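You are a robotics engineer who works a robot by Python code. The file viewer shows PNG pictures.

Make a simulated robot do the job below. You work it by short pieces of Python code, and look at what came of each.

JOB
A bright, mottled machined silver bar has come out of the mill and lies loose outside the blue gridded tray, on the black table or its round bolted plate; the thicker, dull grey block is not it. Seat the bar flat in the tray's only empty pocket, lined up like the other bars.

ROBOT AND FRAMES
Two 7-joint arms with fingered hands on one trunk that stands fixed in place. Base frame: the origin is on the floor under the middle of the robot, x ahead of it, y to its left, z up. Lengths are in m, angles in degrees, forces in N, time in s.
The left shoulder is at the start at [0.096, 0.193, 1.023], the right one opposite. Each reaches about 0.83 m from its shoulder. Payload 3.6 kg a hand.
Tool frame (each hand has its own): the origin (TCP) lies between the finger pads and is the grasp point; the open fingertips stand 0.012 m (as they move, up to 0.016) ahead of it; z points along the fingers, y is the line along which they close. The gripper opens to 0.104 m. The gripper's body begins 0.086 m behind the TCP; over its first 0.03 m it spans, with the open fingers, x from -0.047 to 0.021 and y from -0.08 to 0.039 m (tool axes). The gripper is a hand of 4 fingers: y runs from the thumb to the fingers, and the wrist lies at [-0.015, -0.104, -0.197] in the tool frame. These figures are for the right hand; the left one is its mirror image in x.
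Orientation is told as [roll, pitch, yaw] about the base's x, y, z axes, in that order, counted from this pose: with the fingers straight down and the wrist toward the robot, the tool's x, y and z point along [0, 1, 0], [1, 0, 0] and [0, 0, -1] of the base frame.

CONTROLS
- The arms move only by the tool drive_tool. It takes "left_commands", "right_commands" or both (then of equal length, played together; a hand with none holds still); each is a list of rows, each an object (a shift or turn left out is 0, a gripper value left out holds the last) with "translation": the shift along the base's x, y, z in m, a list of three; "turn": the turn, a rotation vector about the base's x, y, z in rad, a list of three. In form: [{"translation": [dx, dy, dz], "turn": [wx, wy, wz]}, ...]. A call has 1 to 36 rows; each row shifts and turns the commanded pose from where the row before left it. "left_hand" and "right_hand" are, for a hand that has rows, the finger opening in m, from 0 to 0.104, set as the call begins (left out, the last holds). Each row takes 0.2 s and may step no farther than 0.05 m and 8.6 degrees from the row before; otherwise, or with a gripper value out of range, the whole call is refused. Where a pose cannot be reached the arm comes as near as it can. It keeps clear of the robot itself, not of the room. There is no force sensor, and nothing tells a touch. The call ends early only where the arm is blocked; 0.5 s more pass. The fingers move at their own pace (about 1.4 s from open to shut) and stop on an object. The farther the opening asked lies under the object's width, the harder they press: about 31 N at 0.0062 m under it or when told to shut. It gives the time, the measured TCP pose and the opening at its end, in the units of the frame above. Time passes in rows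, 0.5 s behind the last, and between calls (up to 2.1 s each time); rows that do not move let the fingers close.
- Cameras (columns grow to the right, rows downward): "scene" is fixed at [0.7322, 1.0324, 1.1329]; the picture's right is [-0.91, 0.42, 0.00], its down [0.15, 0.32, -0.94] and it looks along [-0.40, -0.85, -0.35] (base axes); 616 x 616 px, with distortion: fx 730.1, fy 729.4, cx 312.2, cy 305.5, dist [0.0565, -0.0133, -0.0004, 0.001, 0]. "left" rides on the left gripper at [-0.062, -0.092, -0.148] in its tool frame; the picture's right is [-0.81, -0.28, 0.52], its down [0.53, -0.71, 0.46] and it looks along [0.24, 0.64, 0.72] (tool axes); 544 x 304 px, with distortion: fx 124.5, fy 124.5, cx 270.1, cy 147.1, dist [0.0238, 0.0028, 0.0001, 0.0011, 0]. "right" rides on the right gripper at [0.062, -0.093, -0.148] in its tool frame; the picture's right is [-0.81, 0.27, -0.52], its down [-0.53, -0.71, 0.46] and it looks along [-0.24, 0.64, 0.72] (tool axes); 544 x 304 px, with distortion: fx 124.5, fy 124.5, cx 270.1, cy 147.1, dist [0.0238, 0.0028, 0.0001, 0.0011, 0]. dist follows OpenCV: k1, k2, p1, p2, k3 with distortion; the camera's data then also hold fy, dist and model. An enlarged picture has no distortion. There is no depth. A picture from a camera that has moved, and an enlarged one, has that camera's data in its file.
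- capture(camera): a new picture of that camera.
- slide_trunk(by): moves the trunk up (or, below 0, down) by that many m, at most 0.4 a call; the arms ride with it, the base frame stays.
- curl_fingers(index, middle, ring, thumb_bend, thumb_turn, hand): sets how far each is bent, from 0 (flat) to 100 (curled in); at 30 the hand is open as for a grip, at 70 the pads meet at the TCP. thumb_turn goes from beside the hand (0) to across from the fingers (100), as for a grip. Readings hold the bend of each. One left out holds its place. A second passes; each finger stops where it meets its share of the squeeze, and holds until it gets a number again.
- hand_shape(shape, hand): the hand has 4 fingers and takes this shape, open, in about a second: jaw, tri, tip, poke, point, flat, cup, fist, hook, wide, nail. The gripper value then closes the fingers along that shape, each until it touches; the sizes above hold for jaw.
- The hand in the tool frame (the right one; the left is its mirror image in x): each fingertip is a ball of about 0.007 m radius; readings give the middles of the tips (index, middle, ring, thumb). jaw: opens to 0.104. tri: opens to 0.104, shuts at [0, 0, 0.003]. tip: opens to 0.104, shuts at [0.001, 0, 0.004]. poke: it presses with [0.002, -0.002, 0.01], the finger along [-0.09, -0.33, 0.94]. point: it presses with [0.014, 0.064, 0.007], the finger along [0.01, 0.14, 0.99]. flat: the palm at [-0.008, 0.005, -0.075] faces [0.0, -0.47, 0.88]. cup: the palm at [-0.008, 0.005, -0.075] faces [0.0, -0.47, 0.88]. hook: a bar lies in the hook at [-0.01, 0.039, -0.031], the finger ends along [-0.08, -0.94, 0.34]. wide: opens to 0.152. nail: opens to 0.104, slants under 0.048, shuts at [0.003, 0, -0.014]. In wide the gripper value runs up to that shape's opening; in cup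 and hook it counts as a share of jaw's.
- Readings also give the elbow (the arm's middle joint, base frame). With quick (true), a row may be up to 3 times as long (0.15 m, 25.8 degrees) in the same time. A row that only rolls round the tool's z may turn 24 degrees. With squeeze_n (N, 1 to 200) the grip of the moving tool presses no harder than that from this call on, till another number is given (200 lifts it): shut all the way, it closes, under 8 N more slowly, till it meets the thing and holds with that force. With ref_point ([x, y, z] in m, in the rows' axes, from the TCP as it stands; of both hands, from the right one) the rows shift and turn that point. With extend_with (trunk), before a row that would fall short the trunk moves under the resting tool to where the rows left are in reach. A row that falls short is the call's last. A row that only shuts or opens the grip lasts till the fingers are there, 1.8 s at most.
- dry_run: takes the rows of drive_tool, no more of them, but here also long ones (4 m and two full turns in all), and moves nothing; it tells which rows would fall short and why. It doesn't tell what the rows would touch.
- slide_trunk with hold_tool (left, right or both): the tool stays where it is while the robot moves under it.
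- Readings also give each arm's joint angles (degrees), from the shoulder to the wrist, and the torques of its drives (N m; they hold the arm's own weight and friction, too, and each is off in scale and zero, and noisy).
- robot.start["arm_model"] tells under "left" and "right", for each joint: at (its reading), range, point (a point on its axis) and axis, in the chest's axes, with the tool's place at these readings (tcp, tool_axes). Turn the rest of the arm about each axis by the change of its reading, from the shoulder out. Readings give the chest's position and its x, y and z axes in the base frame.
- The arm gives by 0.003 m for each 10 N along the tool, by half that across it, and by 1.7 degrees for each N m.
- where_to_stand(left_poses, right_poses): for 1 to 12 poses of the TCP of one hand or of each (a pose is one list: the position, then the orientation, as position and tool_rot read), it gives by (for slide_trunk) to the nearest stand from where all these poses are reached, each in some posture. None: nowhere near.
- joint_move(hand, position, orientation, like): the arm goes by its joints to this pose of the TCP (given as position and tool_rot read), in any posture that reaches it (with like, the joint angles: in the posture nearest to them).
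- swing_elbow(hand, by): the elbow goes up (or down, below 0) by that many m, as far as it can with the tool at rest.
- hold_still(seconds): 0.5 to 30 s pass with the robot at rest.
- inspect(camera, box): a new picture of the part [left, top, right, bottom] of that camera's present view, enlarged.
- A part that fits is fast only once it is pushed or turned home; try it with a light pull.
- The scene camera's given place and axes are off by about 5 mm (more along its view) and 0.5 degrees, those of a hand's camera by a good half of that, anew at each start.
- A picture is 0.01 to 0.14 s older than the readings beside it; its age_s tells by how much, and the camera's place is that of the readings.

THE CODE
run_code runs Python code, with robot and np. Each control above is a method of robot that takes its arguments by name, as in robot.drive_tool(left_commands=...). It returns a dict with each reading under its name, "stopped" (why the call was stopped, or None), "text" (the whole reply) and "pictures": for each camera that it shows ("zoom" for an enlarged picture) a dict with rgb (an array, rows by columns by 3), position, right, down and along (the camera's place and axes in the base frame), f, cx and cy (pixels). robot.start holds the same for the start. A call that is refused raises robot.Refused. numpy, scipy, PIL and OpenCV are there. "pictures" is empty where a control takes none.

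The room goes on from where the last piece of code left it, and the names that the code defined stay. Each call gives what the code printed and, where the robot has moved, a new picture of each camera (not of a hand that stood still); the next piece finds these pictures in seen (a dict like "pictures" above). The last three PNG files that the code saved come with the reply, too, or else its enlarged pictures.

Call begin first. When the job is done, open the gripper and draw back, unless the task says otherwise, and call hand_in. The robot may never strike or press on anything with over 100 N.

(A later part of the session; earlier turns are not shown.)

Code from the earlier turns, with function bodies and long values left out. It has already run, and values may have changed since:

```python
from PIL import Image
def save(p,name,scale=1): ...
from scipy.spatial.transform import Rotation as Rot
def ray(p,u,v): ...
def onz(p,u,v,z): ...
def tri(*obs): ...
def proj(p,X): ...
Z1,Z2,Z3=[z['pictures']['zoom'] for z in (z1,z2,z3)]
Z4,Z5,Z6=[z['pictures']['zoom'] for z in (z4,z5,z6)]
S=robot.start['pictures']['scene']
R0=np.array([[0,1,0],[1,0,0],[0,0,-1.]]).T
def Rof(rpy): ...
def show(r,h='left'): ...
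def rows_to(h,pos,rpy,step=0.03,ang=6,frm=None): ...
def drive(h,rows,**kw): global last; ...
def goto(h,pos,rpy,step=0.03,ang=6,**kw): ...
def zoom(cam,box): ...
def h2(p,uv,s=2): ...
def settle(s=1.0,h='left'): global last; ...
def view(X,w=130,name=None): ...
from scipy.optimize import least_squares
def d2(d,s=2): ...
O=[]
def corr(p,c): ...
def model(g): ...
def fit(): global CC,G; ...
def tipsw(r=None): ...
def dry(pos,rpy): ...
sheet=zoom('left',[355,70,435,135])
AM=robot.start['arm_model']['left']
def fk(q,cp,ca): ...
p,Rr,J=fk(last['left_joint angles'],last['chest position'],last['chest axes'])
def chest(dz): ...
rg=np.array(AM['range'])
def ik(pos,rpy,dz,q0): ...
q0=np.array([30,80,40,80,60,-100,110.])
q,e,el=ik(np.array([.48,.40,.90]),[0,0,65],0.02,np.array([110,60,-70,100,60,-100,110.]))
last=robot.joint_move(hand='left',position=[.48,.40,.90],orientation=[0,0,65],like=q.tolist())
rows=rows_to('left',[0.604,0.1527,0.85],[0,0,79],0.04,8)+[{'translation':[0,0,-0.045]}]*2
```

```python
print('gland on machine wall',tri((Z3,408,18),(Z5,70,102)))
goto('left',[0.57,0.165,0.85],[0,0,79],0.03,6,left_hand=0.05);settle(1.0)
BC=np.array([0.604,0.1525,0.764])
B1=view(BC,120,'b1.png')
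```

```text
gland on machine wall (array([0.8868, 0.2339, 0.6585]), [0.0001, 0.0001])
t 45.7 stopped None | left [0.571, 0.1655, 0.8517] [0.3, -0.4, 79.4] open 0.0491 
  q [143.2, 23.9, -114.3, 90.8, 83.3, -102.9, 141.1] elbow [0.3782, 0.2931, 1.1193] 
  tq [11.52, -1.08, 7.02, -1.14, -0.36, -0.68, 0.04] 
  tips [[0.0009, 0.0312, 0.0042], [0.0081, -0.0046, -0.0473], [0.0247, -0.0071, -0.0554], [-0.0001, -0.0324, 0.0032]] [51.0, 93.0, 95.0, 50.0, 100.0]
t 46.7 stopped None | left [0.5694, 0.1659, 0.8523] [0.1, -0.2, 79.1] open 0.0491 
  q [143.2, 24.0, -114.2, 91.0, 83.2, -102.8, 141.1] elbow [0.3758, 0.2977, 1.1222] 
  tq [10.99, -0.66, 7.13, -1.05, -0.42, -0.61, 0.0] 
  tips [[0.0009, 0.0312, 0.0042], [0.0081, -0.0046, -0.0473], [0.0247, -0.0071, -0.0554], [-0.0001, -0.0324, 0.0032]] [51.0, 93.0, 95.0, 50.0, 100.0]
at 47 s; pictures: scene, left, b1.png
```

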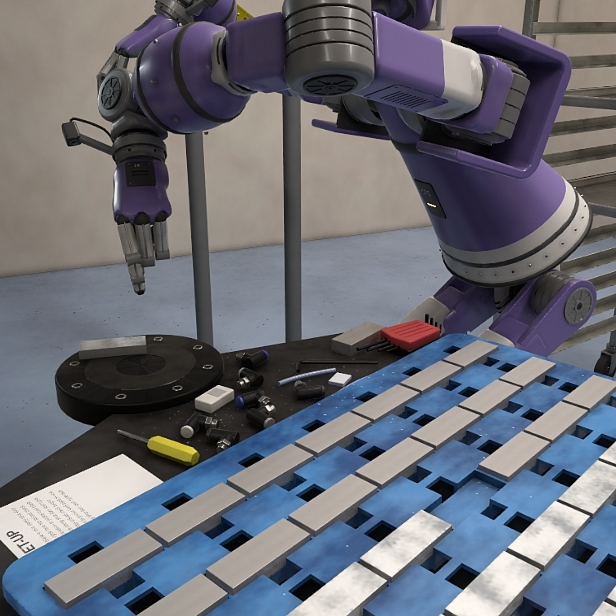

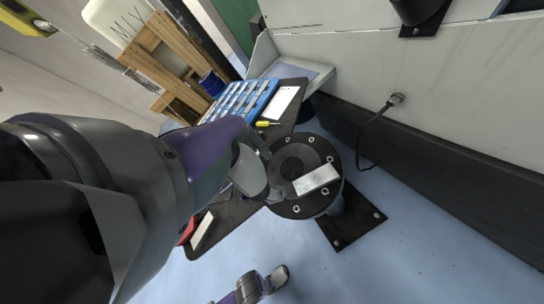

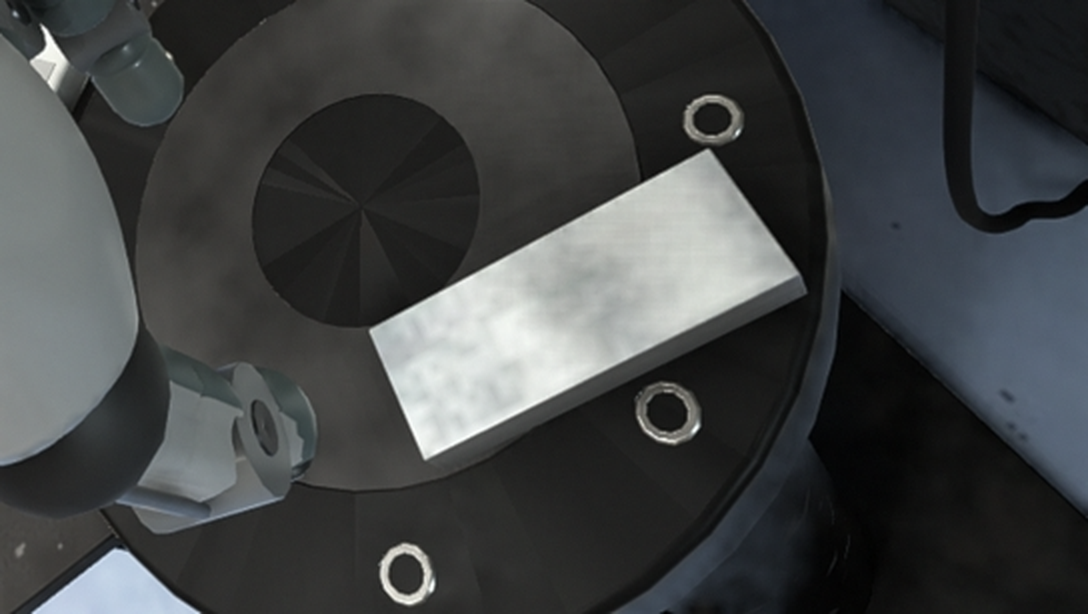

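```python
O.append(('left',B1,d2(dict(b3=(369,331),b4=(708,149),b1=(802,275),b2=(424,460),b1b=(807,292)))))
fit()
goto('left',[G[8],G[9],0.80],[0,0,90+np.degrees(G[11])],0.02,6);settle(1.0)
B2=view(BC,120,'b2.png')
c=proj(S,[G[8],G[9],0.78])[0]
B2s=zoom('scene',[c[0]-51,c[1]-51,c[0]+51,c[1]+51]);save(B2s,'b2s.png',1.5)
print(tipsw());print(proj(corr(B2s,CC['scene']),tipsw())*1.5)
```

```text
left 0 rms px 0.44 view shift mm/deg [-0.19  0.07  0.07] [-0.02 -0.06 -0.01]
left 1 rms px 0.45 view shift mm/deg [ 0.22 -0.02 -0.13] [ 0.    0.08 -0.02]
left 2 rms px 0.37 view shift mm/deg [-0.16 -0.02 -0.06] [ 0.   -0.05 -0.01]
left 3 rms px 0.33 view shift mm/deg [ 0.1  -0.02  0.03] [ 0.01  0.03 -0.02]
left 4 rms px 0.37 view shift mm/deg [ 0.16 -0.13 -0.08] [ 0.04  0.06 -0.02]
scene 5 rms px 0.8 view shift mm/deg [0. 0. 0.] [-0.  0.  0.]
scene 6 rms px 0.75 view shift mm/deg [-0. -0. -0.] [ 0. -0. -0.]
right 7 rms px 0.36 view shift mm/deg [ 0.03 -0.02  0.02] [0.01 0.02 0.01]
left 8 rms px 0.53 view shift mm/deg [-0.01  0.07  0.04] [-0.05 -0.01  0.04]
left 9 rms px 0.53 view shift mm/deg [-0.2   0.16  0.11] [-0.03 -0.03  0.05]
left 10 rms px 0.28 view shift mm/deg [ 0.05 -0.18 -0.04] [ 0.05  0.02 -0.03]
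left 11 rms px 0.41 view shift mm/deg [-0.03  0.06  0.02] [-0.02 -0.01  0.01]
pocket [0.3903 0.6021 0.7604] 22.851664568016957 [0.0825 0.0319 0.0237 0.0172] sd [0.0002 0.0003 0.0009 0.002 ]
bar [0.6055 0.1525 0.7643] -11.131160759501764 [0.081  0.0296 0.0118] sd [0.0005 0.0006 0.0009 0.003  0.0002 0.0002 0.0003]
left [-2.5825 -0.5657 -1.4415] [-0.1618  0.2185 -0.1564]
scene [-0.1298 -1.5851  3.5846] [-0.1701 -0.3113 -0.2546]
right [ 1.2409 -0.7059  0.7722] [0.0512 0.1554 0.056 ]
t 47.8 stopped None | left [0.6064, 0.1527, 0.7985] [-0.1, 0.0, 78.8] open 0.0491 
  q [135.5, 18.0, -115.2, 78.7, 78.7, -97.8, 137.6] elbow [0.3921, 0.2637, 1.0839] 
  tq [12.09, -0.44, 6.51, -0.38, -0.55, -0.48, 0.05] 
  tips [[0.0009, 0.0312, 0.0042], [0.0081, -0.0046, -0.0473], [0.0247, -0.0071, -0.0554], [-0.0001, -0.0324, 0.0032]] [51.0, 93.0, 95.0, 50.0, 100.0]
t 48.8 stopped None | left [0.6061, 0.1528, 0.7988] [-0.2, 0.0, 78.7] open 0.0491 
  q [135.5, 18.1, -115.2, 78.9, 78.6, -97.7, 137.7] elbow [0.3933, 0.265, 1.0869] 
  tq [11.96, -0.4, 6.57, -1.04, -0.46, -0.55, 0.03] 
  tips [[0.0009, 0.0312, 0.0042], [0.0081, -0.0046, -0.0473], [0.0247, -0.0071, -0.0554], [-0.0001, -0.0324, 0.0032]] [51.0, 93.0, 95.0, 50.0, 100.0]
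[[0.6113 0.1836 0.7946]
 [0.5971 0.1499 0.8461]
 [0.5803 0.1507 0.8541]
 [0.5999 0.121  0.7956]]
[[487.6535 441.8169]
 [513.5347 -10.8974]
 [634.1354 -81.1576]
 [489.2991 269.4079]]
at 49 s; pictures: scene, left, b2.png, b2s.png
```

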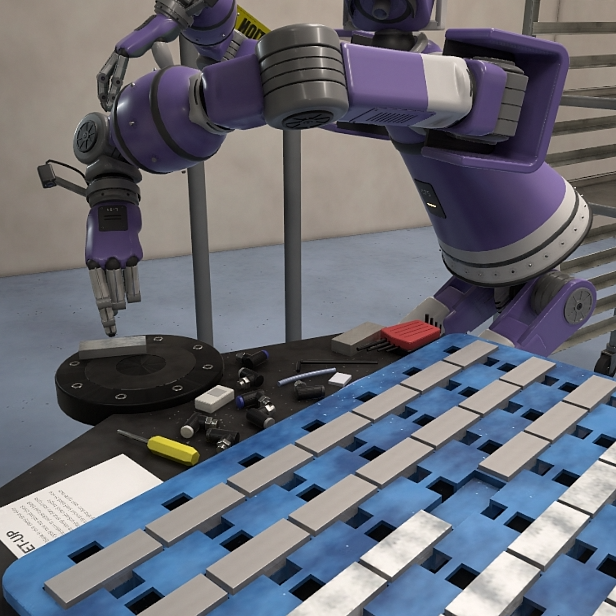

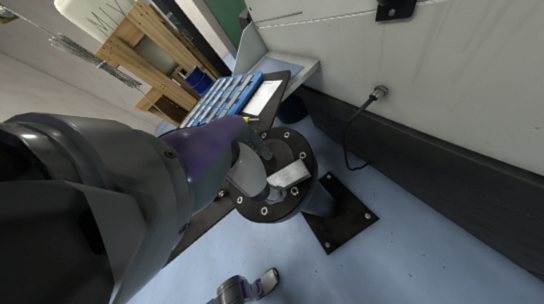

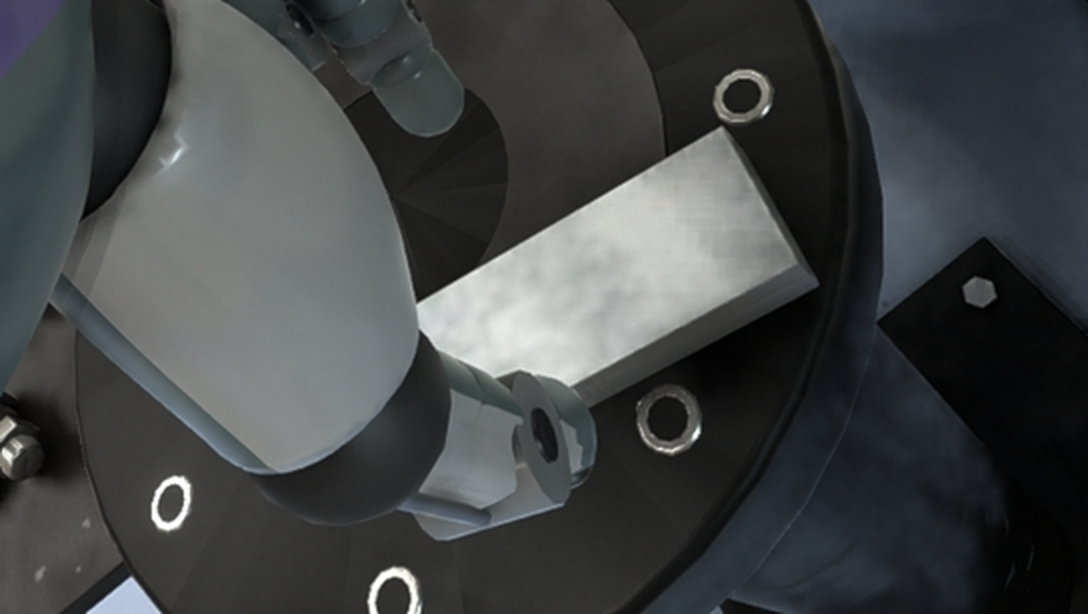

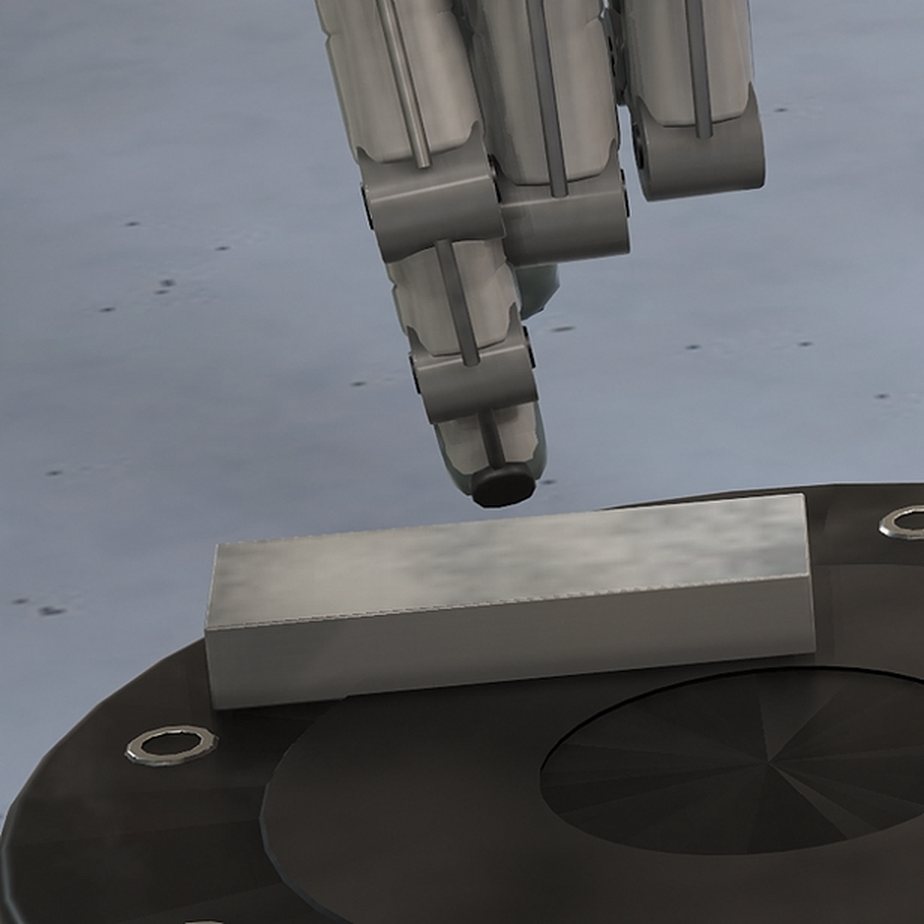

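```python
O.append(('left',B2,d2(dict(b4=(724,126),b1=(799,261),b1b=(819,286)))))
O.append(('scene',B2s,d2(dict(b1=(217,545),b2=(804,493),b3=(808,574),b4=(205,629),b3b=(815,652)),1.5)))
fit()
yawb=90+np.degrees(G[11])
tgt=np.array([G[8],G[9],0])+Rof([0,0,yawb])@[-0.0003,0.0007,0]
goto('left',[tgt[0],tgt[1],0.775],[0,0,yawb],0.008,3);settle(0.5)
goto('left',[tgt[0],tgt[1],0.7655],[0,0,yawb],0.004,3);settle(0.5)
print(tgt,yawb)
B3=view(BC,120,'b3.png')
c=proj(S,[G[8],G[9],0.77])[0]
B3s=zoom('scene',[c[0]-51,c[1]-51,c[0]+51,c[1]+51]);save(B3s,'b3s.png',1.5)
print(tipsw())
```

```text
left 0 rms px 0.44 view shift mm/deg [-0.19  0.04  0.08] [-0.01 -0.06 -0.01]
left 1 rms px 0.45 view shift mm/deg [ 0.23 -0.02 -0.13] [ 0.    0.08 -0.02]
left 2 rms px 0.37 view shift mm/deg [-0.16 -0.02 -0.07] [-0.   -0.05 -0.01]
left 3 rms px 0.32 view shift mm/deg [ 0.1  -0.01  0.02] [ 0.    0.04 -0.01]
left 4 rms px 0.38 view shift mm/deg [ 0.15 -0.13 -0.09] [ 0.04  0.06 -0.02]
scene 5 rms px 0.81 view shift mm/deg [0. 0. 0.] [-0.  0.  0.]
scene 6 rms px 0.86 view shift mm/deg [0. 0. 0.] [-0.  0. -0.]
right 7 rms px 0.38 view shift mm/deg [ 0.03 -0.02  0.03] [0.01 0.02 0.01]
left 8 rms px 0.6 view shift mm/deg [-0.03  0.04  0.06] [-0.04 -0.02  0.02]
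left 9 rms px 0.52 view shift mm/deg [-0.21  0.14  0.1 ] [-0.03 -0.04  0.05]
left 10 rms px 0.28 view shift mm/deg [ 0.05 -0.17 -0.05] [ 0.04  0.02 -0.03]
left 11 rms px 0.43 view shift mm/deg [ 0.16 -0.07  0.04] [ 0.03  0.05 -0.01]
left 12 rms px 0.64 view shift mm/deg [-0.16  0.19  0.01] [-0.04 -0.05  0.01]
scene 13 rms px 0.44 view shift mm/deg [-0. -0. -0.] [ 0. -0.  0.]
pocket [0.3903 0.6021 0.7603] 22.860842422664167 [0.0825 0.0319 0.0237 0.0173] sd [0.0002 0.0003 0.0008 0.0019]
bar [0.6061 0.1523 0.7648] -11.158076636793899 [0.0807 0.0295 0.0119] sd [0.0004 0.0005 0.0008 0.0025 0.0001 0.0002 0.0002]
left [-2.6598 -0.1503 -1.6168] [-0.0839  0.2159 -0.2141]
scene [ 0.7412 -1.9895  2.6144] [-0.1768 -0.3858 -0.187 ]
right [ 1.3566 -1.0501  1.2982] [0.0736 0.1839 0.0715]
t 50.1 stopped None | left [0.6056, 0.1518, 0.7761] [0.0, -0.2, 79.0] open 0.0491 
  q [134.9, 16.9, -117.6, 77.8, 79.2, -95.5, 138.7] elbow [0.3973, 0.2578, 1.0718] 
  tq [11.47, -0.15, 6.36, -0.86, -0.52, -0.5, 0.05] 
  tips [[0.0009, 0.0312, 0.0042], [0.0081, -0.0046, -0.0473], [0.0247, -0.0071, -0.0554], [-0.0001, -0.0324, 0.0032]] [51.0, 93.0, 95.0, 50.0, 100.0]
t 50.6 stopped None | left [0.6057, 0.1516, 0.7758] [0.1, -0.2, 78.9] open 0.0491 
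  q [134.9, 16.9, -117.6, 77.8, 79.2, -95.5, 138.6] elbow [0.3973, 0.2578, 1.0718] 
  tq [12.05, -0.28, 6.22, -0.9, -0.44, -0.56, 0.0] 
  tips [[0.0009, 0.0312, 0.0042], [0.0081, -0.0046, -0.0473], [0.0247, -0.0071, -0.0554], [-0.0001, -0.0324, 0.0032]] [51.0, 93.0, 95.0, 50.0, 100.0]
t 51.6 stopped None | left [0.6069, 0.1538, 0.7645] [0.1, -0.2, 78.9] open 0.0491 
  q [133.8, 16.9, -117.9, 77.2, 78.4, -94.7, 138.7] elbow [0.3959, 0.2607, 1.0708] 
  tq [12.07, -1.17, 6.6, -1.23, -0.44, -0.65, 0.01] 
  tips [[0.0009, 0.0312, 0.0042], [0.0081, -0.0046, -0.0473], [0.0247, -0.0071, -0.0554], [-0.0001, -0.0324, 0.0032]] [51.0, 93.0, 95.0, 50.0, 100.0]
t 52.1 stopped None | left [0.6069, 0.1535, 0.7647] [0.1, -0.2, 78.9] open 0.0491 
  q [133.8, 16.9, -117.8, 77.2, 78.4, -94.7, 138.7] elbow [0.3983, 0.257, 1.0685] 
  tq [12.02, -1.24, 6.2, -0.67, -0.45, -0.59, 0.03] 
  tips [[0.0009, 0.0312, 0.0042], [0.0081, -0.0046, -0.0473], [0.0247, -0.0071, -0.0554], [-0.0001, -0.0324, 0.0032]] [51.0, 93.0, 95.0, 50.0, 100.0]
[0.6065 0.1529 0.    ] 78.8419233632061
[[0.612  0.1843 0.7606]
 [0.5981 0.1504 0.812 ]
 [0.5814 0.1511 0.8201]
 [0.6008 0.1217 0.7614]]
at 52 s; pictures: scene, left, b3.png, b3s.png
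```

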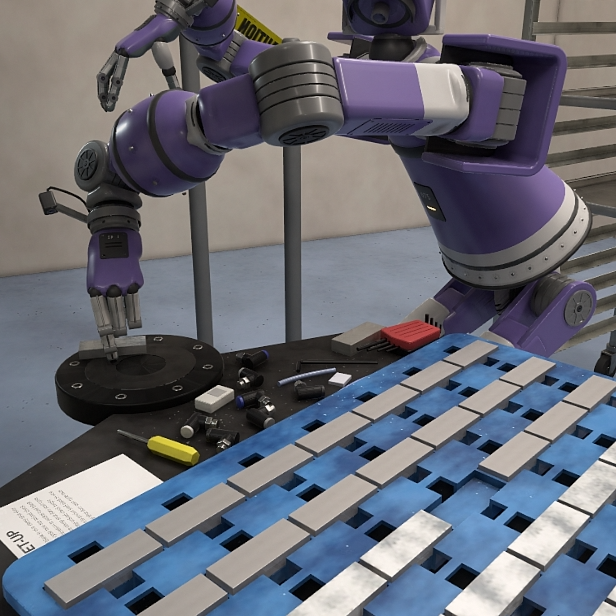

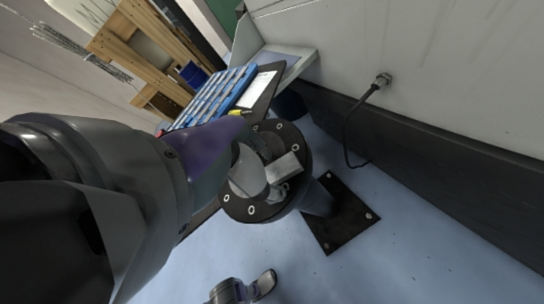

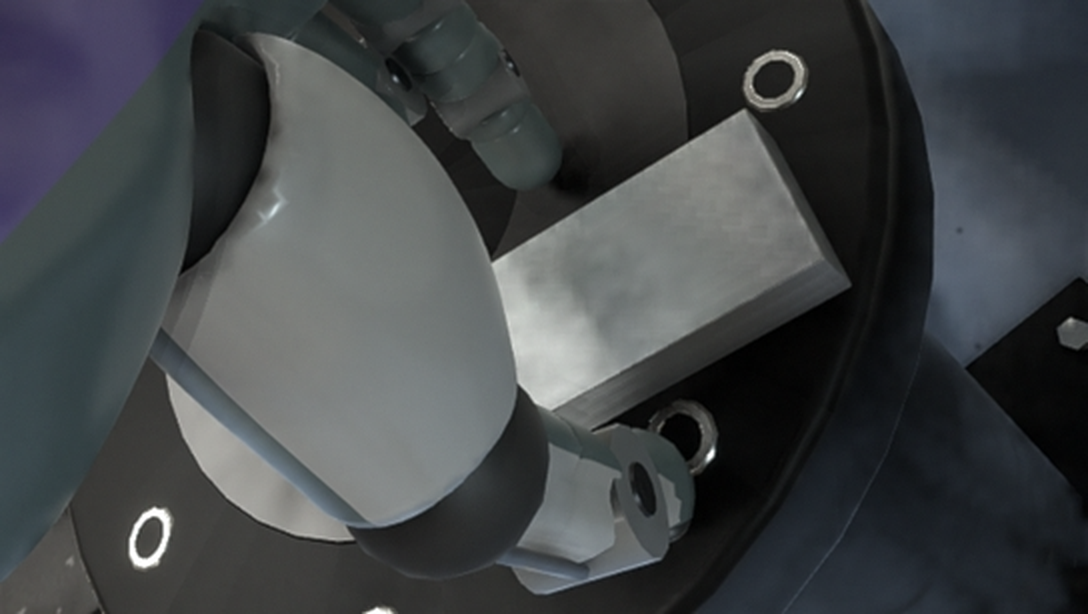

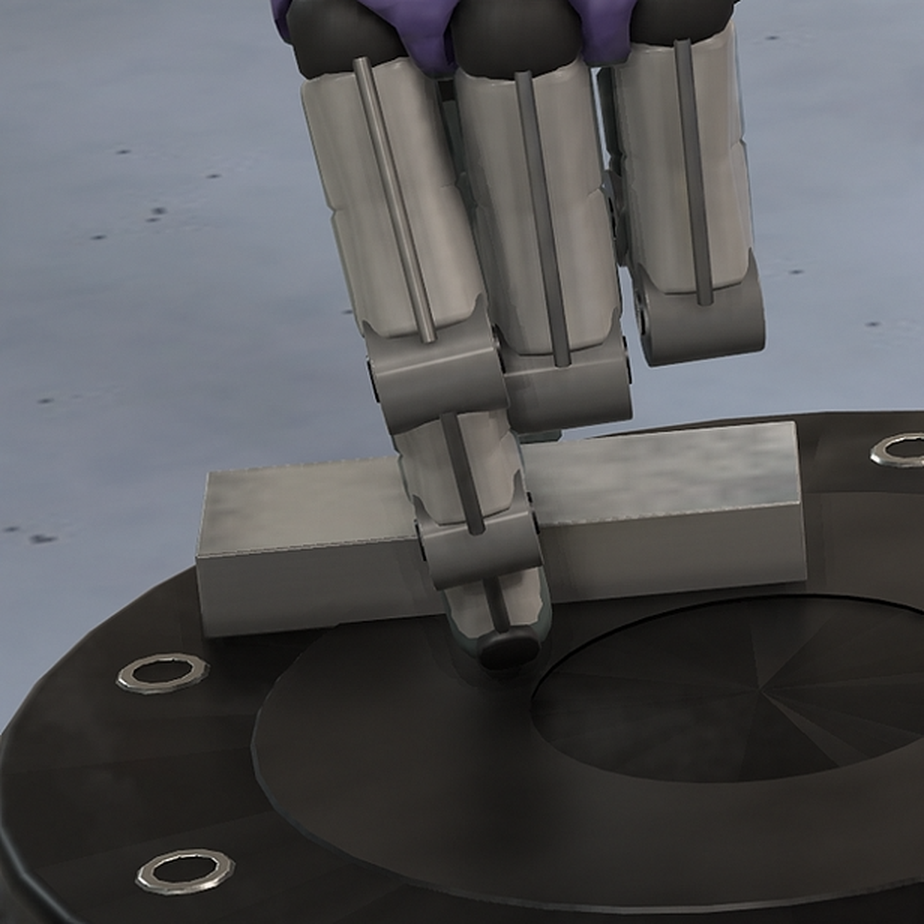

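```python
Z0={'translation':[0,0,0]}
drive('left',[Z0]*3,left_hand=0.037)
drive('left',[Z0]*6,left_hand=0.0,squeeze_n=20);settle(0.5)
B4=view(BC,120,'b4.png')
B4s=zoom('scene',[c[0]-51,c[1]-51,c[0]+51,c[1]+51]);save(B4s,'b4s.png',1.5)
print(tipsw());grasp=last
```

```text
t 53.6 stopped None | left [0.6069, 0.1535, 0.7647] [0.1, -0.2, 78.9] open 0.0342 
  q [133.8, 16.9, -117.8, 77.2, 78.4, -94.7, 138.7] elbow [0.3983, 0.257, 1.0685] 
  tq [11.97, -0.49, 6.24, -0.93, -0.42, -0.55, 0.03] 
  tips [[-0.0004, 0.0269, 0.0056], [0.0096, -0.0043, -0.0482], [0.0247, -0.0071, -0.0554], [0.0002, -0.027, 0.0031]] [54.0, 93.0, 95.0, 56.0, 100.0]
t 55.7 stopped None | left [0.6069, 0.1535, 0.7646] [0.1, -0.2, 78.9] open 0.0211 
  q [133.8, 16.8, -117.9, 77.2, 78.4, -94.7, 138.7] elbow [0.3983, 0.257, 1.0685] 
  tq [12.12, -0.64, 6.38, -0.83, -0.47, -0.54, 0.01] 
  tips [[-0.0042, 0.0183, 0.0043], [0.0092, -0.0037, -0.0578], [0.0256, -0.005, -0.0649], [-0.0003, -0.0204, 0.0028]] [61.0, 100.0, 100.0, 60.0, 100.0]
t 56.2 stopped None | left [0.6069, 0.1535, 0.7646] [0.1, -0.2, 78.9] open 0.0208 
  q [133.8, 16.8, -117.9, 77.2, 78.4, -94.7, 138.7] elbow [0.3983, 0.257, 1.0685] 
  tq [12.24, -0.52, 6.31, -0.88, -0.42, -0.57, 0.04] 
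  tips [[-0.0042, 0.0183, 0.0043], [0.0092, -0.0037, -0.0578], [0.0256, -0.005, -0.0649], [-0.0029, -0.0204, 0.0026]] [61.0, 100.0, 100.0, 60.0, 100.0]
[[0.6145 0.1707 0.7604]
 [0.5972 0.1514 0.8224]
 [0.5809 0.1533 0.8295]
 [0.6058 0.1329 0.7619]]
at 56 s; pictures: scene, left, b4.png, b4s.png
```

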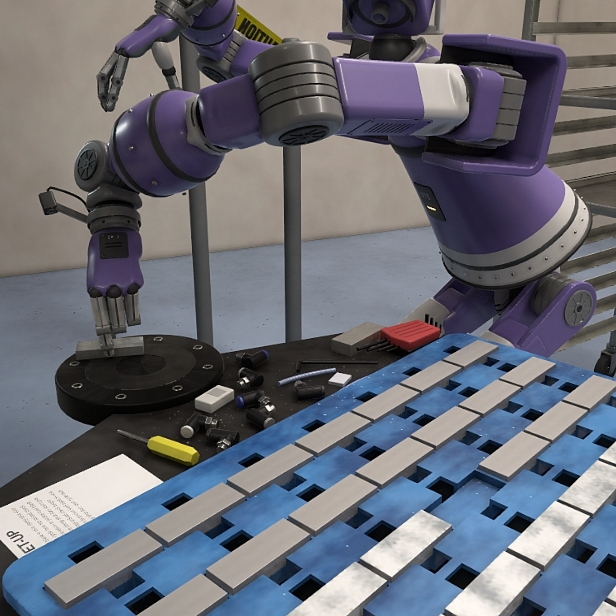

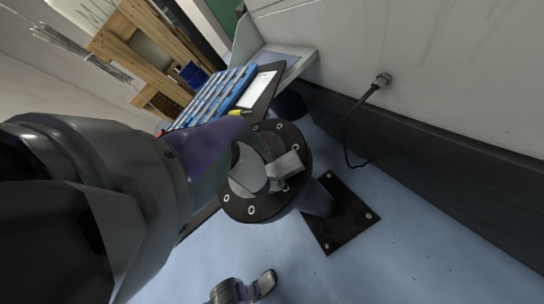

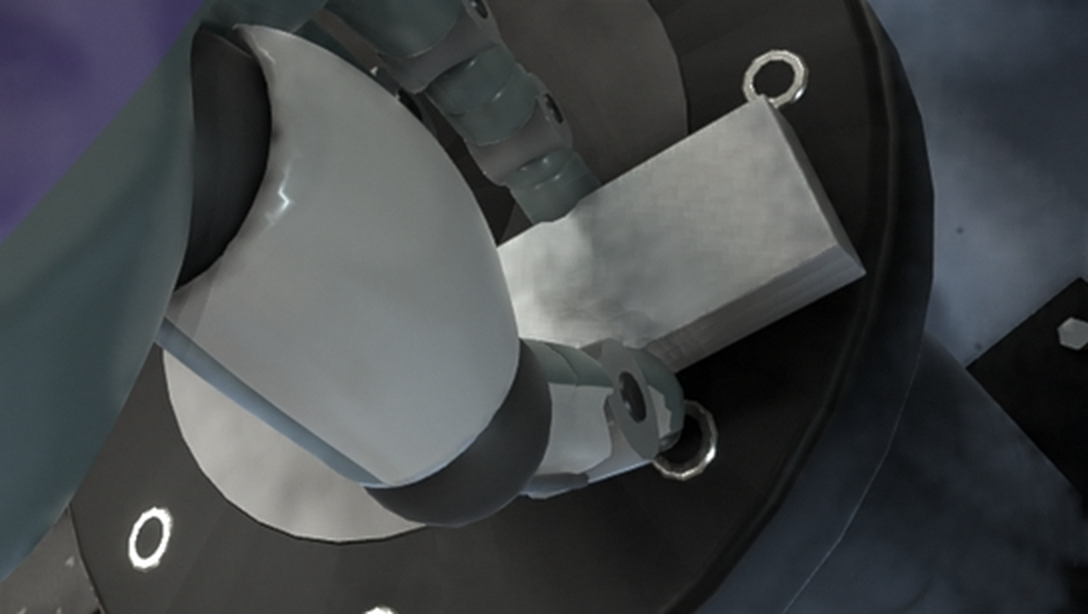

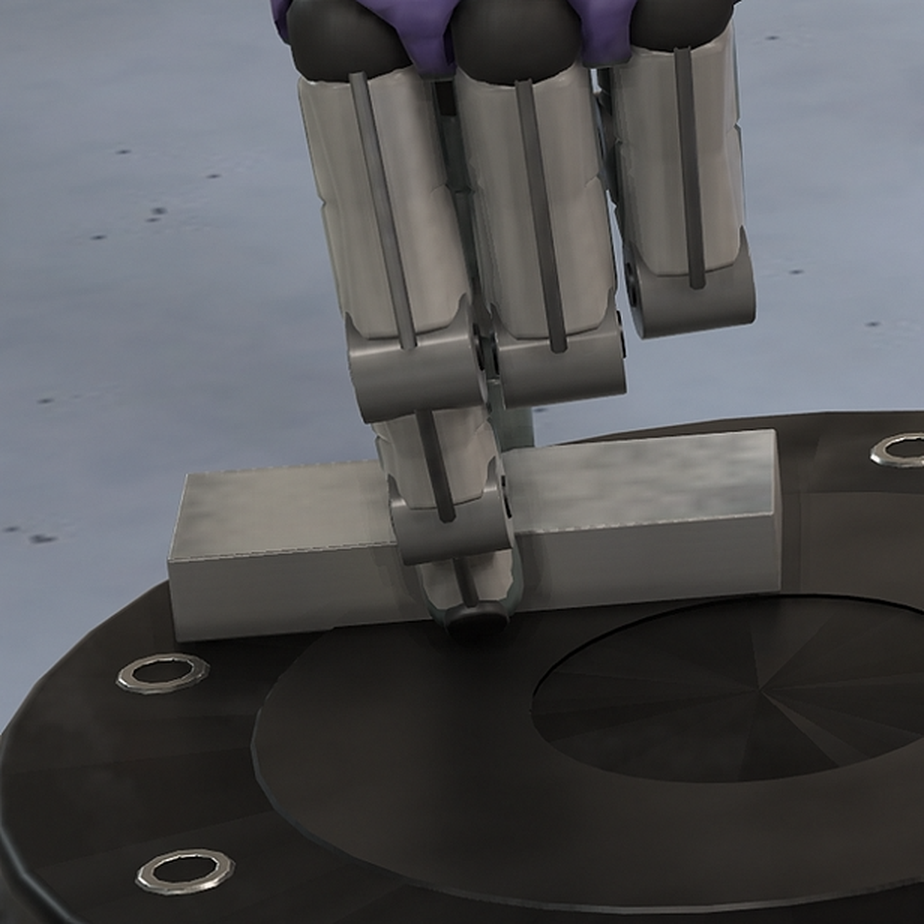

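```python
settle(2.0)
drive('left',[{'translation':[0,0,0.003]}]*4+[{'translation':[0,0,0.005]}]*2);settle(1.0)
B5=view(last['left_position'],120,'b5.png')
c=proj(S,last['left_position'])[0]
B5s=zoom('scene',[c[0]-51,c[1]-51,c[0]+51,c[1]+51]);save(B5s,'b5s.png',1.5)
print(tipsw());B5r=last
```

```text
t 58.2 stopped None | left [0.6068, 0.1535, 0.7645] [0.1, -0.2, 78.9] open 0.0211 
  q [133.8, 16.8, -117.8, 77.1, 78.4, -94.7, 138.7] elbow [0.3983, 0.257, 1.0685] 
  tq [12.3, -0.61, 6.3, -1.07, -0.47, -0.58, 0.01] 
  tips [[-0.0052, 0.0181, 0.0051], [0.0088, -0.0028, -0.0587], [0.025, -0.0048, -0.0654], [-0.0061, -0.0195, 0.0029]] [61.0, 100.0, 100.0, 61.0, 98.0]
t 59.9 stopped None | left [0.6066, 0.1528, 0.7869] [0.1, -0.2, 78.9] open 0.0201 
  q [135.8, 17.6, -116.5, 78.1, 79.3, -96.7, 137.8] elbow [0.394, 0.2609, 1.0783] 
  tq [12.06, -0.8, 6.64, -1.1, -0.55, -0.6, 0.0] 
  tips [[0.0003, 0.0178, 0.0038], [0.0088, -0.0028, -0.0587], [0.025, -0.0048, -0.0654], [-0.0039, -0.0205, 0.0033]] [61.0, 100.0, 100.0, 60.0, 99.0]
t 60.9 stopped None | left [0.6066, 0.1527, 0.7874] [0.1, -0.2, 78.9] open 0.0199 
  q [135.8, 17.5, -116.5, 78.1, 79.3, -96.8, 137.8] elbow [0.394, 0.2609, 1.0783] 
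  tq [12.41, -0.28, 6.65, -1.03, -0.54, -0.6, 0.02] 
  tips [[0.0003, 0.0178, 0.0038], [0.0088, -0.0028, -0.0587], [0.025, -0.0048, -0.0654], [-0.0021, -0.0193, 0.0025]] [61.0, 100.0, 100.0, 60.0, 100.0]
[[0.6097 0.1702 0.7837]
 [0.5975 0.1514 0.8461]
 [0.5812 0.1526 0.8528]
 [0.6049 0.1334 0.7848]]
at 61 s; pictures: scene, left, b5.png, b5s.png
```

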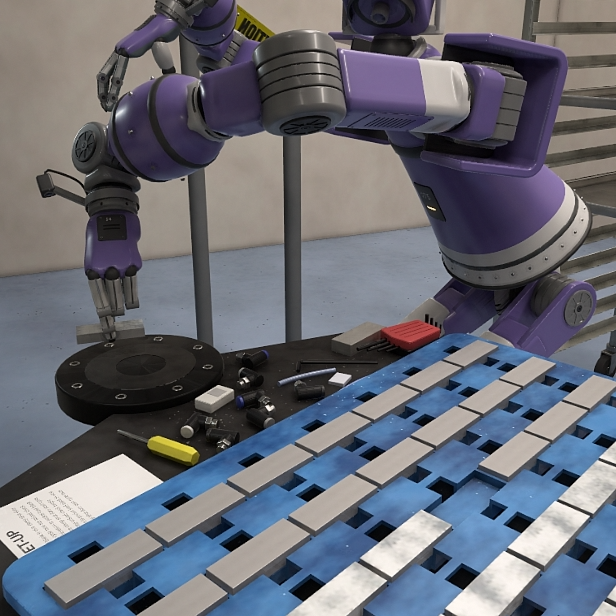

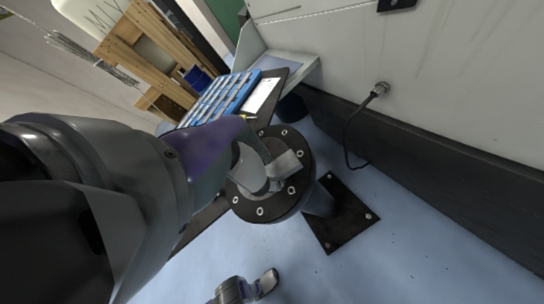

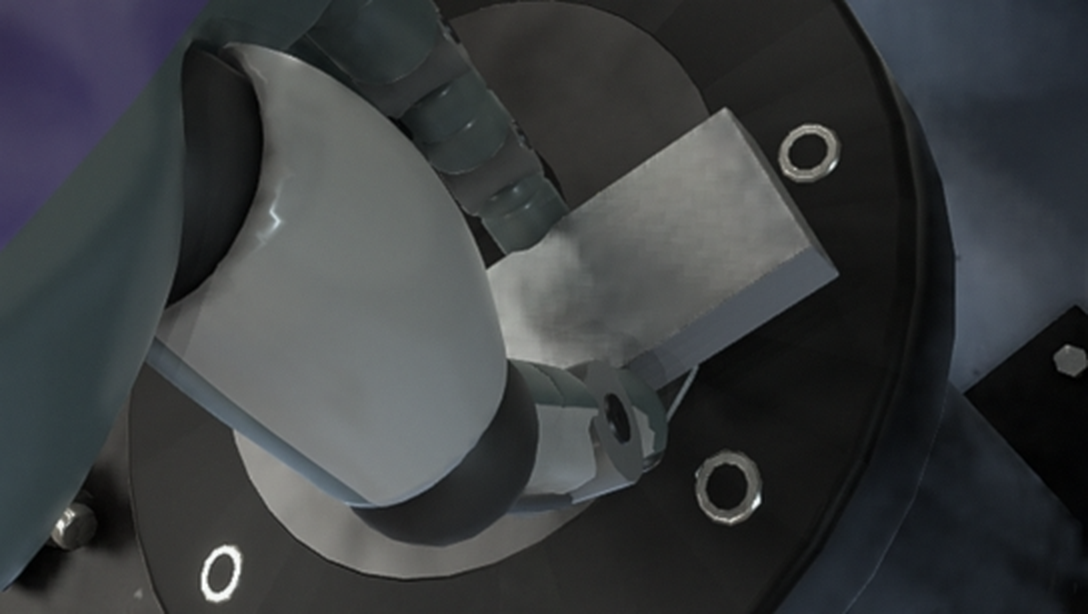

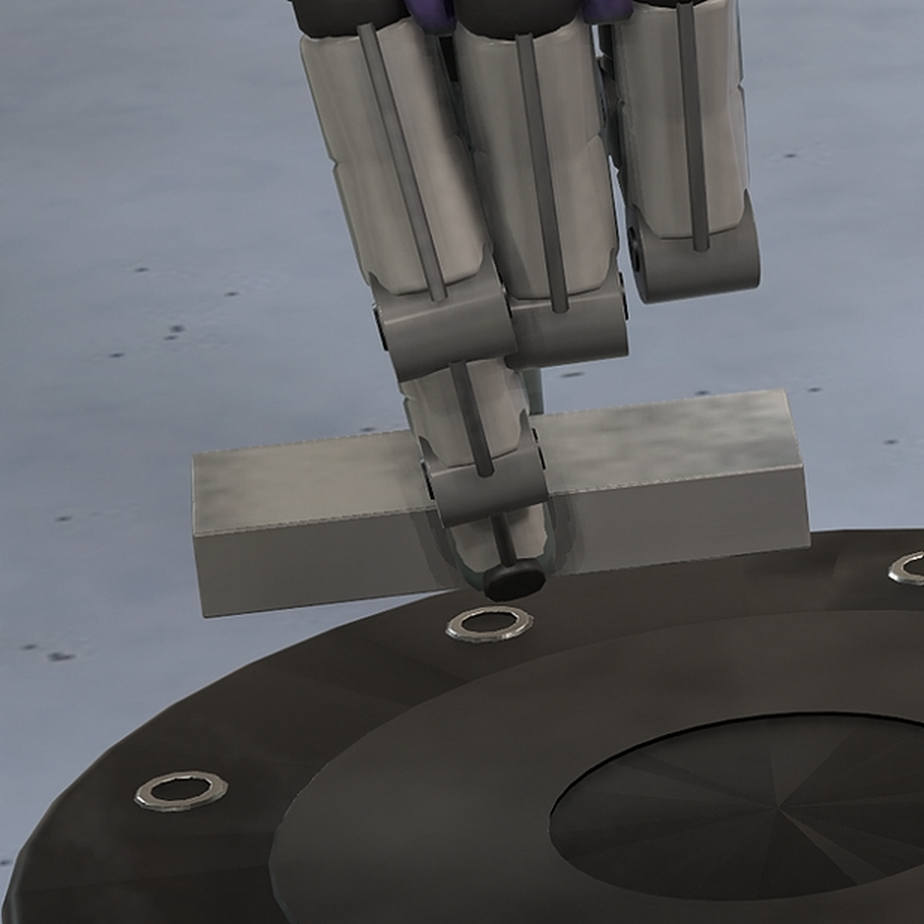

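```python
def watch(n=6,dt=1.0,name='w.png',box=None):
    global last
    ims=[]
    for i in range(n):
        last=robot.hold_still(seconds=dt)
        print(last['clock'],last['left_opening'],last['left_fingertips'][0],last['left_fingertips'][3],last['left_bend'],last['left_position'])
        ims.append(np.asarray(zoom('left',box or [250,140,340,200])['rgb']))
    while len(ims)%2: ims.append(ims[-1]*0)
    Image.fromarray(np.vstack([np.hstack(ims[i:i+2]) for i in range(0,len(ims),2)]).astype(np.uint8)).save(name)
    return ims
ims=watch()
```

```text
61.9 0.0195 [0.0003, 0.0178, 0.0038] [0.0002, -0.0201, 0.0025] [60.0, 100.0, 100.0, 60.0, 100.0] [0.6078, 0.1533, 0.7873]
62.9 0.0195 [0.0003, 0.0178, 0.0038] [0.0002, -0.0201, 0.0025] [60.0, 100.0, 100.0, 60.0, 100.0] [0.6078, 0.1533, 0.7872]
63.9 0.0195 [0.0003, 0.0178, 0.0038] [0.0002, -0.0201, 0.0025] [60.0, 100.0, 100.0, 60.0, 100.0] [0.6078, 0.1533, 0.7872]
64.9 0.0195 [0.0003, 0.0178, 0.0038] [0.0002, -0.0201, 0.0025] [60.0, 100.0, 100.0, 60.0, 100.0] [0.6078, 0.1533, 0.7872]
65.9 0.0195 [0.0003, 0.0178, 0.0038] [0.0002, -0.0201, 0.0025] [60.0, 100.0, 100.0, 60.0, 100.0] [0.6078, 0.1533, 0.7872]
66.9 0.0195 [0.0003, 0.0178, 0.0038] [0.0002, -0.0201, 0.0025] [60.0, 100.0, 100.0, 60.0, 100.0] [0.6078, 0.1533, 0.7872]
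at 67 s; pictures: scene, w.png
```

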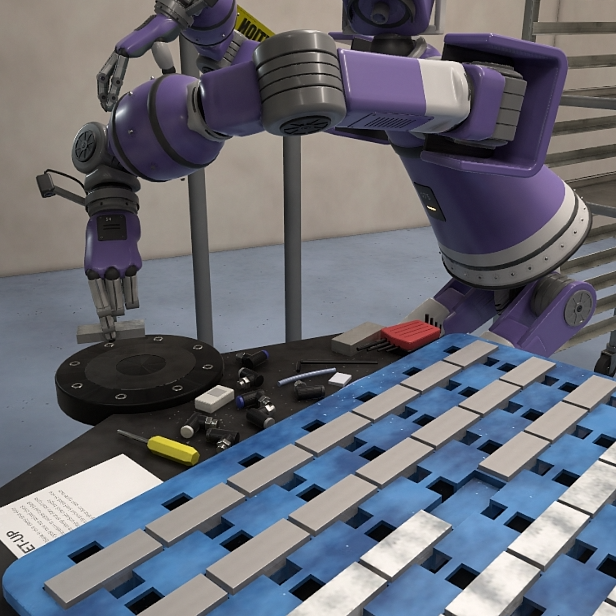

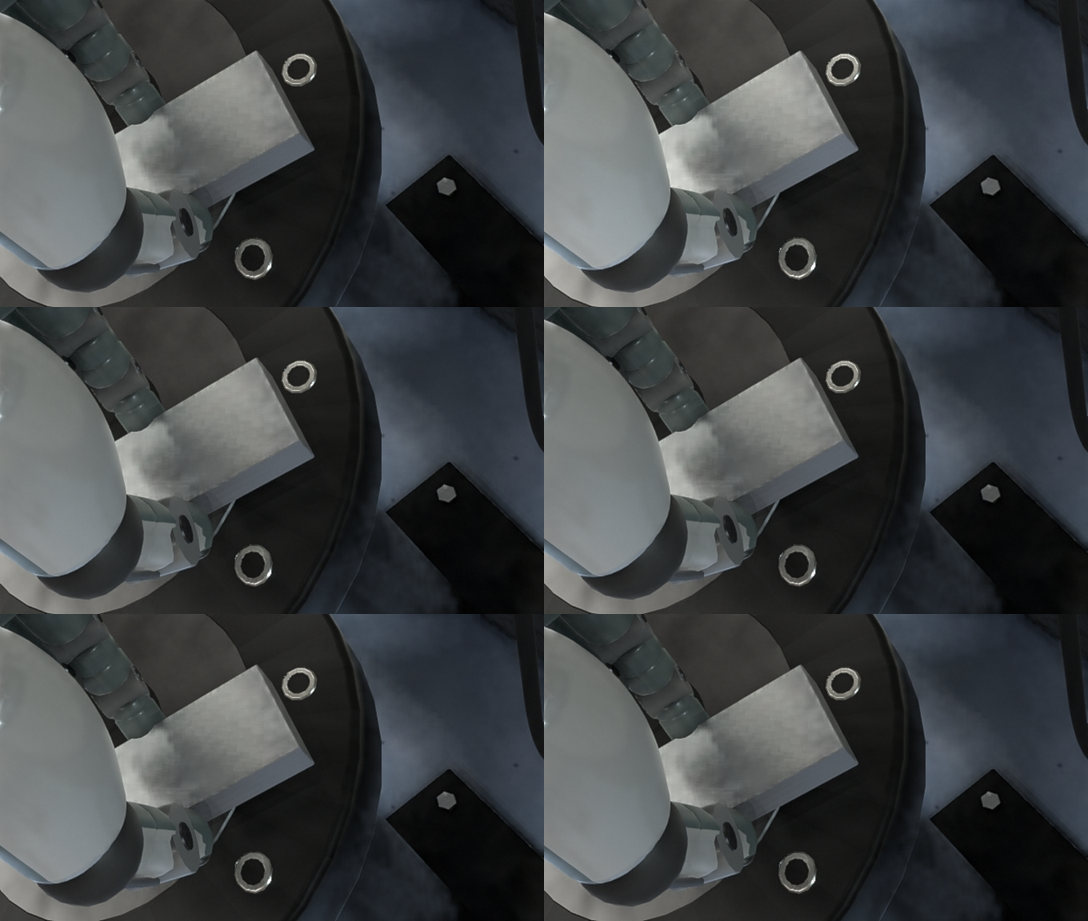

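```python
p1=[0.59,0.17,0.84];r1=[0,0,79];p2=[0.3903,0.6021,0.84];r2=[0,0,112.8]
rows=rows_to('left',p1,r1,0.012,3)+rows_to('left',p2,r2,0.018,3,frm=(p1,r1))
print(len(rows),robot.dry_run(left_commands=rows)['text'])
t=robot.dry_run(left_commands=rows+[{'translation':[0,0,-0.075]}])['text'];print(t)
if t.startswith('every'):
    drive('left',rows);settle(1.0)
    C1=view(last['left_position'],120,'c1.png')
```

```text
32 every row is in reach
left fingertips at the last pose, as now bent (base frame): [[0.382, 0.618, 0.836], [0.383, 0.596, 0.899], [0.368, 0.589, 0.906], [0.397, 0.583, 0.837]]
every row is in reach
left fingertips at the last pose, as now bent (base frame): [[0.382, 0.618, 0.761], [0.383, 0.596, 0.824], [0.368, 0.589, 0.831], [0.397, 0.583, 0.762]]
t 73.8 stopped None | left [0.3892, 0.6008, 0.8396] [0.1, 0.5, 113.0] open 0.0 
  q [153.3, 89.0, -117.6, 95.6, 57.6, -106.8, 114.5] elbow [0.1295, 0.503, 1.0411] 
  tq [4.06, -8.51, 7.79, 0.79, -0.67, -0.28, 0.08] 
  tips [[-0.0028, -0.0068, -0.0002], [0.0088, -0.0035, -0.0549], [0.0253, -0.0053, -0.0633], [0.0063, 0.0032, -0.0003]] [74.0, 98.0, 100.0, 70.0, 100.0]
t 74.8 stopped None | left [0.3894, 0.6005, 0.8394] [0.1, 0.3, 112.8] open 0.0 
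  q [153.2, 88.9, -117.6, 95.7, 57.5, -106.8, 114.6] elbow [0.1287, 0.5073, 1.0406] 
  tq [4.65, -8.31, 7.86, 0.58, -0.6, -0.37, 0.02] 
  tips [[-0.0041, -0.0108, -0.0011], [0.0088, -0.0023, -0.0524], [0.0243, -0.0057, -0.06], [0.0064, 0.0053, -0.0011]] [75.0, 96.0, 98.0, 70.0, 100.0]
at 75 s; pictures: scene, left, c1.png
```

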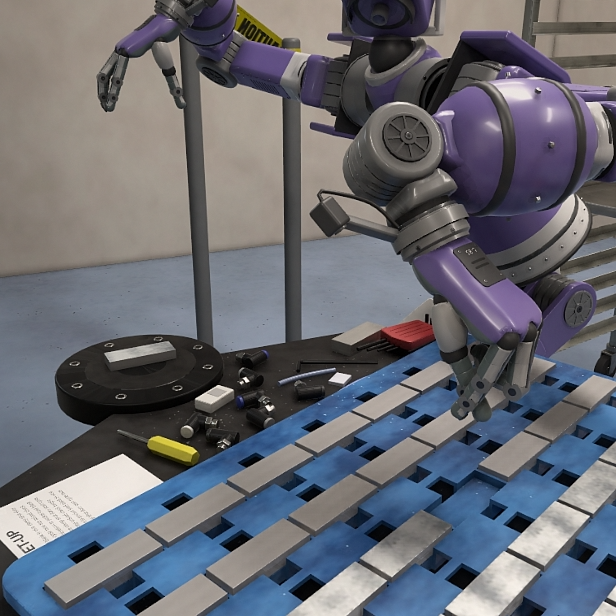

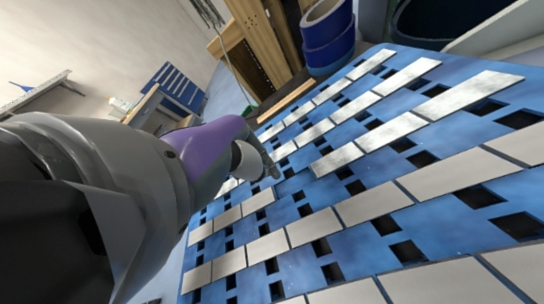

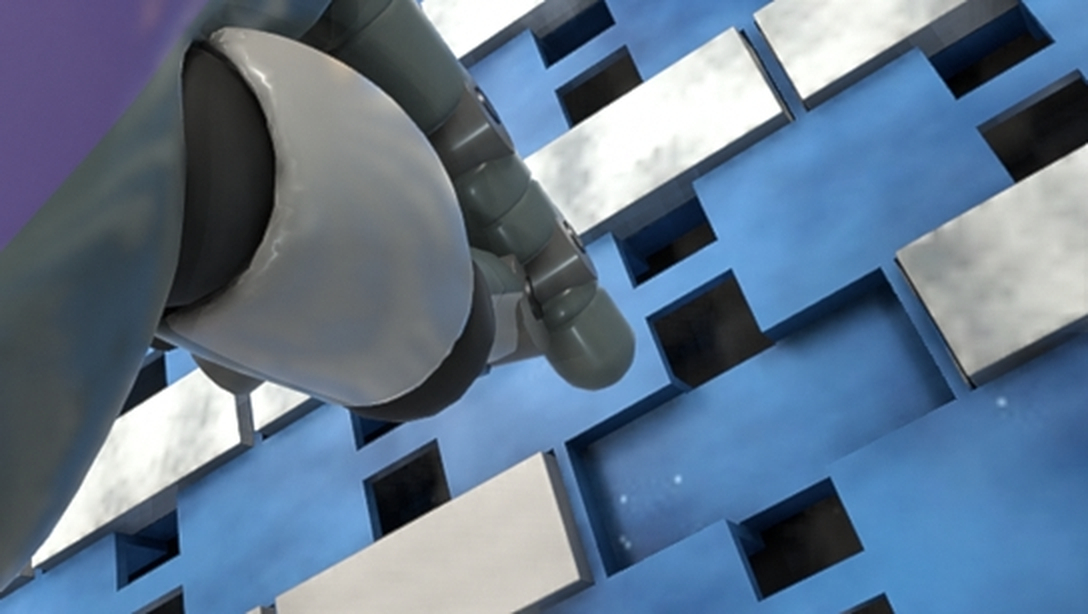

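```python
drive('left',[Z0]*2,left_hand=0.06)
last=robot.hand_shape(shape='tri',hand='left');show(last)
drive('left',[Z0]*6,left_hand=0.03);settle(0.5)
c=proj(S,last['left_position'])[0]
q_=zoom('scene',[c[0]-60,c[1]-75,c[0]+60,c[1]+45]);save(q_,'tri.png',1.5)
D1s=zoom('scene',[90,305,192,407]);save(D1s,'d1s.png',1.5)
goto('left',[0.55,0.215,0.85],[0,0,85],0.03,6,left_hand=0.05);settle(1.0)
D1=view([0.585,0.2,0.764],120,'d1.png')
```

```text
t 76.2 stopped None | left [0.3894, 0.6005, 0.8394] [0.1, 0.3, 112.8] open 0.0591 
  q [153.2, 88.9, -117.6, 95.7, 57.5, -106.8, 114.6] elbow [0.1287, 0.5073, 1.0406] 
  tq [4.41, -8.08, 7.95, 0.62, -0.59, -0.39, 0.03] 
  tips [[0.0003, 0.0367, 0.0035], [0.0095, -0.0038, -0.0464], [0.0257, -0.0064, -0.0562], [-0.0003, -0.0379, 0.0026]] [46.0, 93.0, 95.0, 49.0, 100.0]
t 77.2 stopped None | left [0.3894, 0.6005, 0.8394] [0.1, 0.3, 112.8] open 0.0944 
  q [153.2, 88.9, -117.6, 95.7, 57.5, -106.8, 114.6] elbow [0.1287, 0.5073, 1.0406] 
  tq [4.37, -8.2, 8.02, 0.66, -0.64, -0.38, 0.03] 
  tips [[-0.0083, 0.0579, 0.0032], [0.0092, 0.0538, 0.0042], [0.0257, -0.0064, -0.0562], [0.0, -0.0595, 0.0026]] [31.0, 34.0, 95.0, 34.0, 98.0]
t 79.8 stopped None | left [0.3894, 0.6005, 0.8394] [0.1, 0.3, 112.8] open 0.0301 
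  q [153.2, 88.9, -117.6, 95.7, 57.5, -106.8, 114.6] elbow [0.1287, 0.5073, 1.0406] 
  tq [4.35, -8.12, 7.79, 0.55, -0.62, -0.37, -0.01] 
  tips [[-0.0095, 0.022, 0.0034], [0.0089, 0.0217, 0.0042], [0.0257, -0.0064, -0.0562], [-0.0011, -0.023, 0.0029]] [58.0, 59.0, 95.0, 59.0, 100.0]
t 80.3 stopped None | left [0.3894, 0.6005, 0.8394] [0.1, 0.3, 112.8] open 0.0301 
  q [153.2, 88.9, -117.6, 95.7, 57.5, -106.8, 114.6] elbow [0.1287, 0.5073, 1.0406] 
  tq [4.58, -8.06, 7.93, 0.41, -0.61, -0.34, 0.03] 
  tips [[-0.0095, 0.022, 0.0034], [0.0089, 0.0217, 0.0042], [0.0257, -0.0064, -0.0562], [-0.0011, -0.023, 0.0029]] [58.0, 59.0, 95.0, 59.0, 100.0]
t 83.6 stopped None | left [0.5508, 0.2168, 0.8508] [-0.3, -0.1, 85.1] open 0.0484 
  q [144.5, 32.9, -113.9, 97.2, 82.5, -105.3, 144.2] elbow [0.3579, 0.34, 1.1194] 
  tq [10.23, -1.85, 7.28, -0.57, -0.38, -0.66, 0.04] 
  tips [[-0.0094, 0.0316, 0.0041], [0.0094, 0.0317, 0.0044], [0.0257, -0.0064, -0.0562], [-0.0002, -0.0334, 0.0026]] [51.0, 51.0, 95.0, 52.0, 100.0]
t 84.6 stopped None | left [0.5506, 0.217, 0.8505] [-0.3, -0.1, 85.1] open 0.0484 
  q [144.4, 33.1, -113.9, 97.4, 82.4, -105.3, 144.2] elbow [0.3593, 0.3418, 1.1155] 
  tq [10.63, -1.27, 7.24, -0.85, -0.42, -0.6, 0.03] 
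  tips [[-0.0094, 0.0316, 0.0041], [0.0094, 0.0317, 0.0044], [0.0257, -0.0064, -0.0562], [-0.0002, -0.0334, 0.0026]] [51.0, 51.0, 95.0, 52.0, 100.0]
at 85 s; pictures: scene, left, tri.png, d1s.png, d1.png
```

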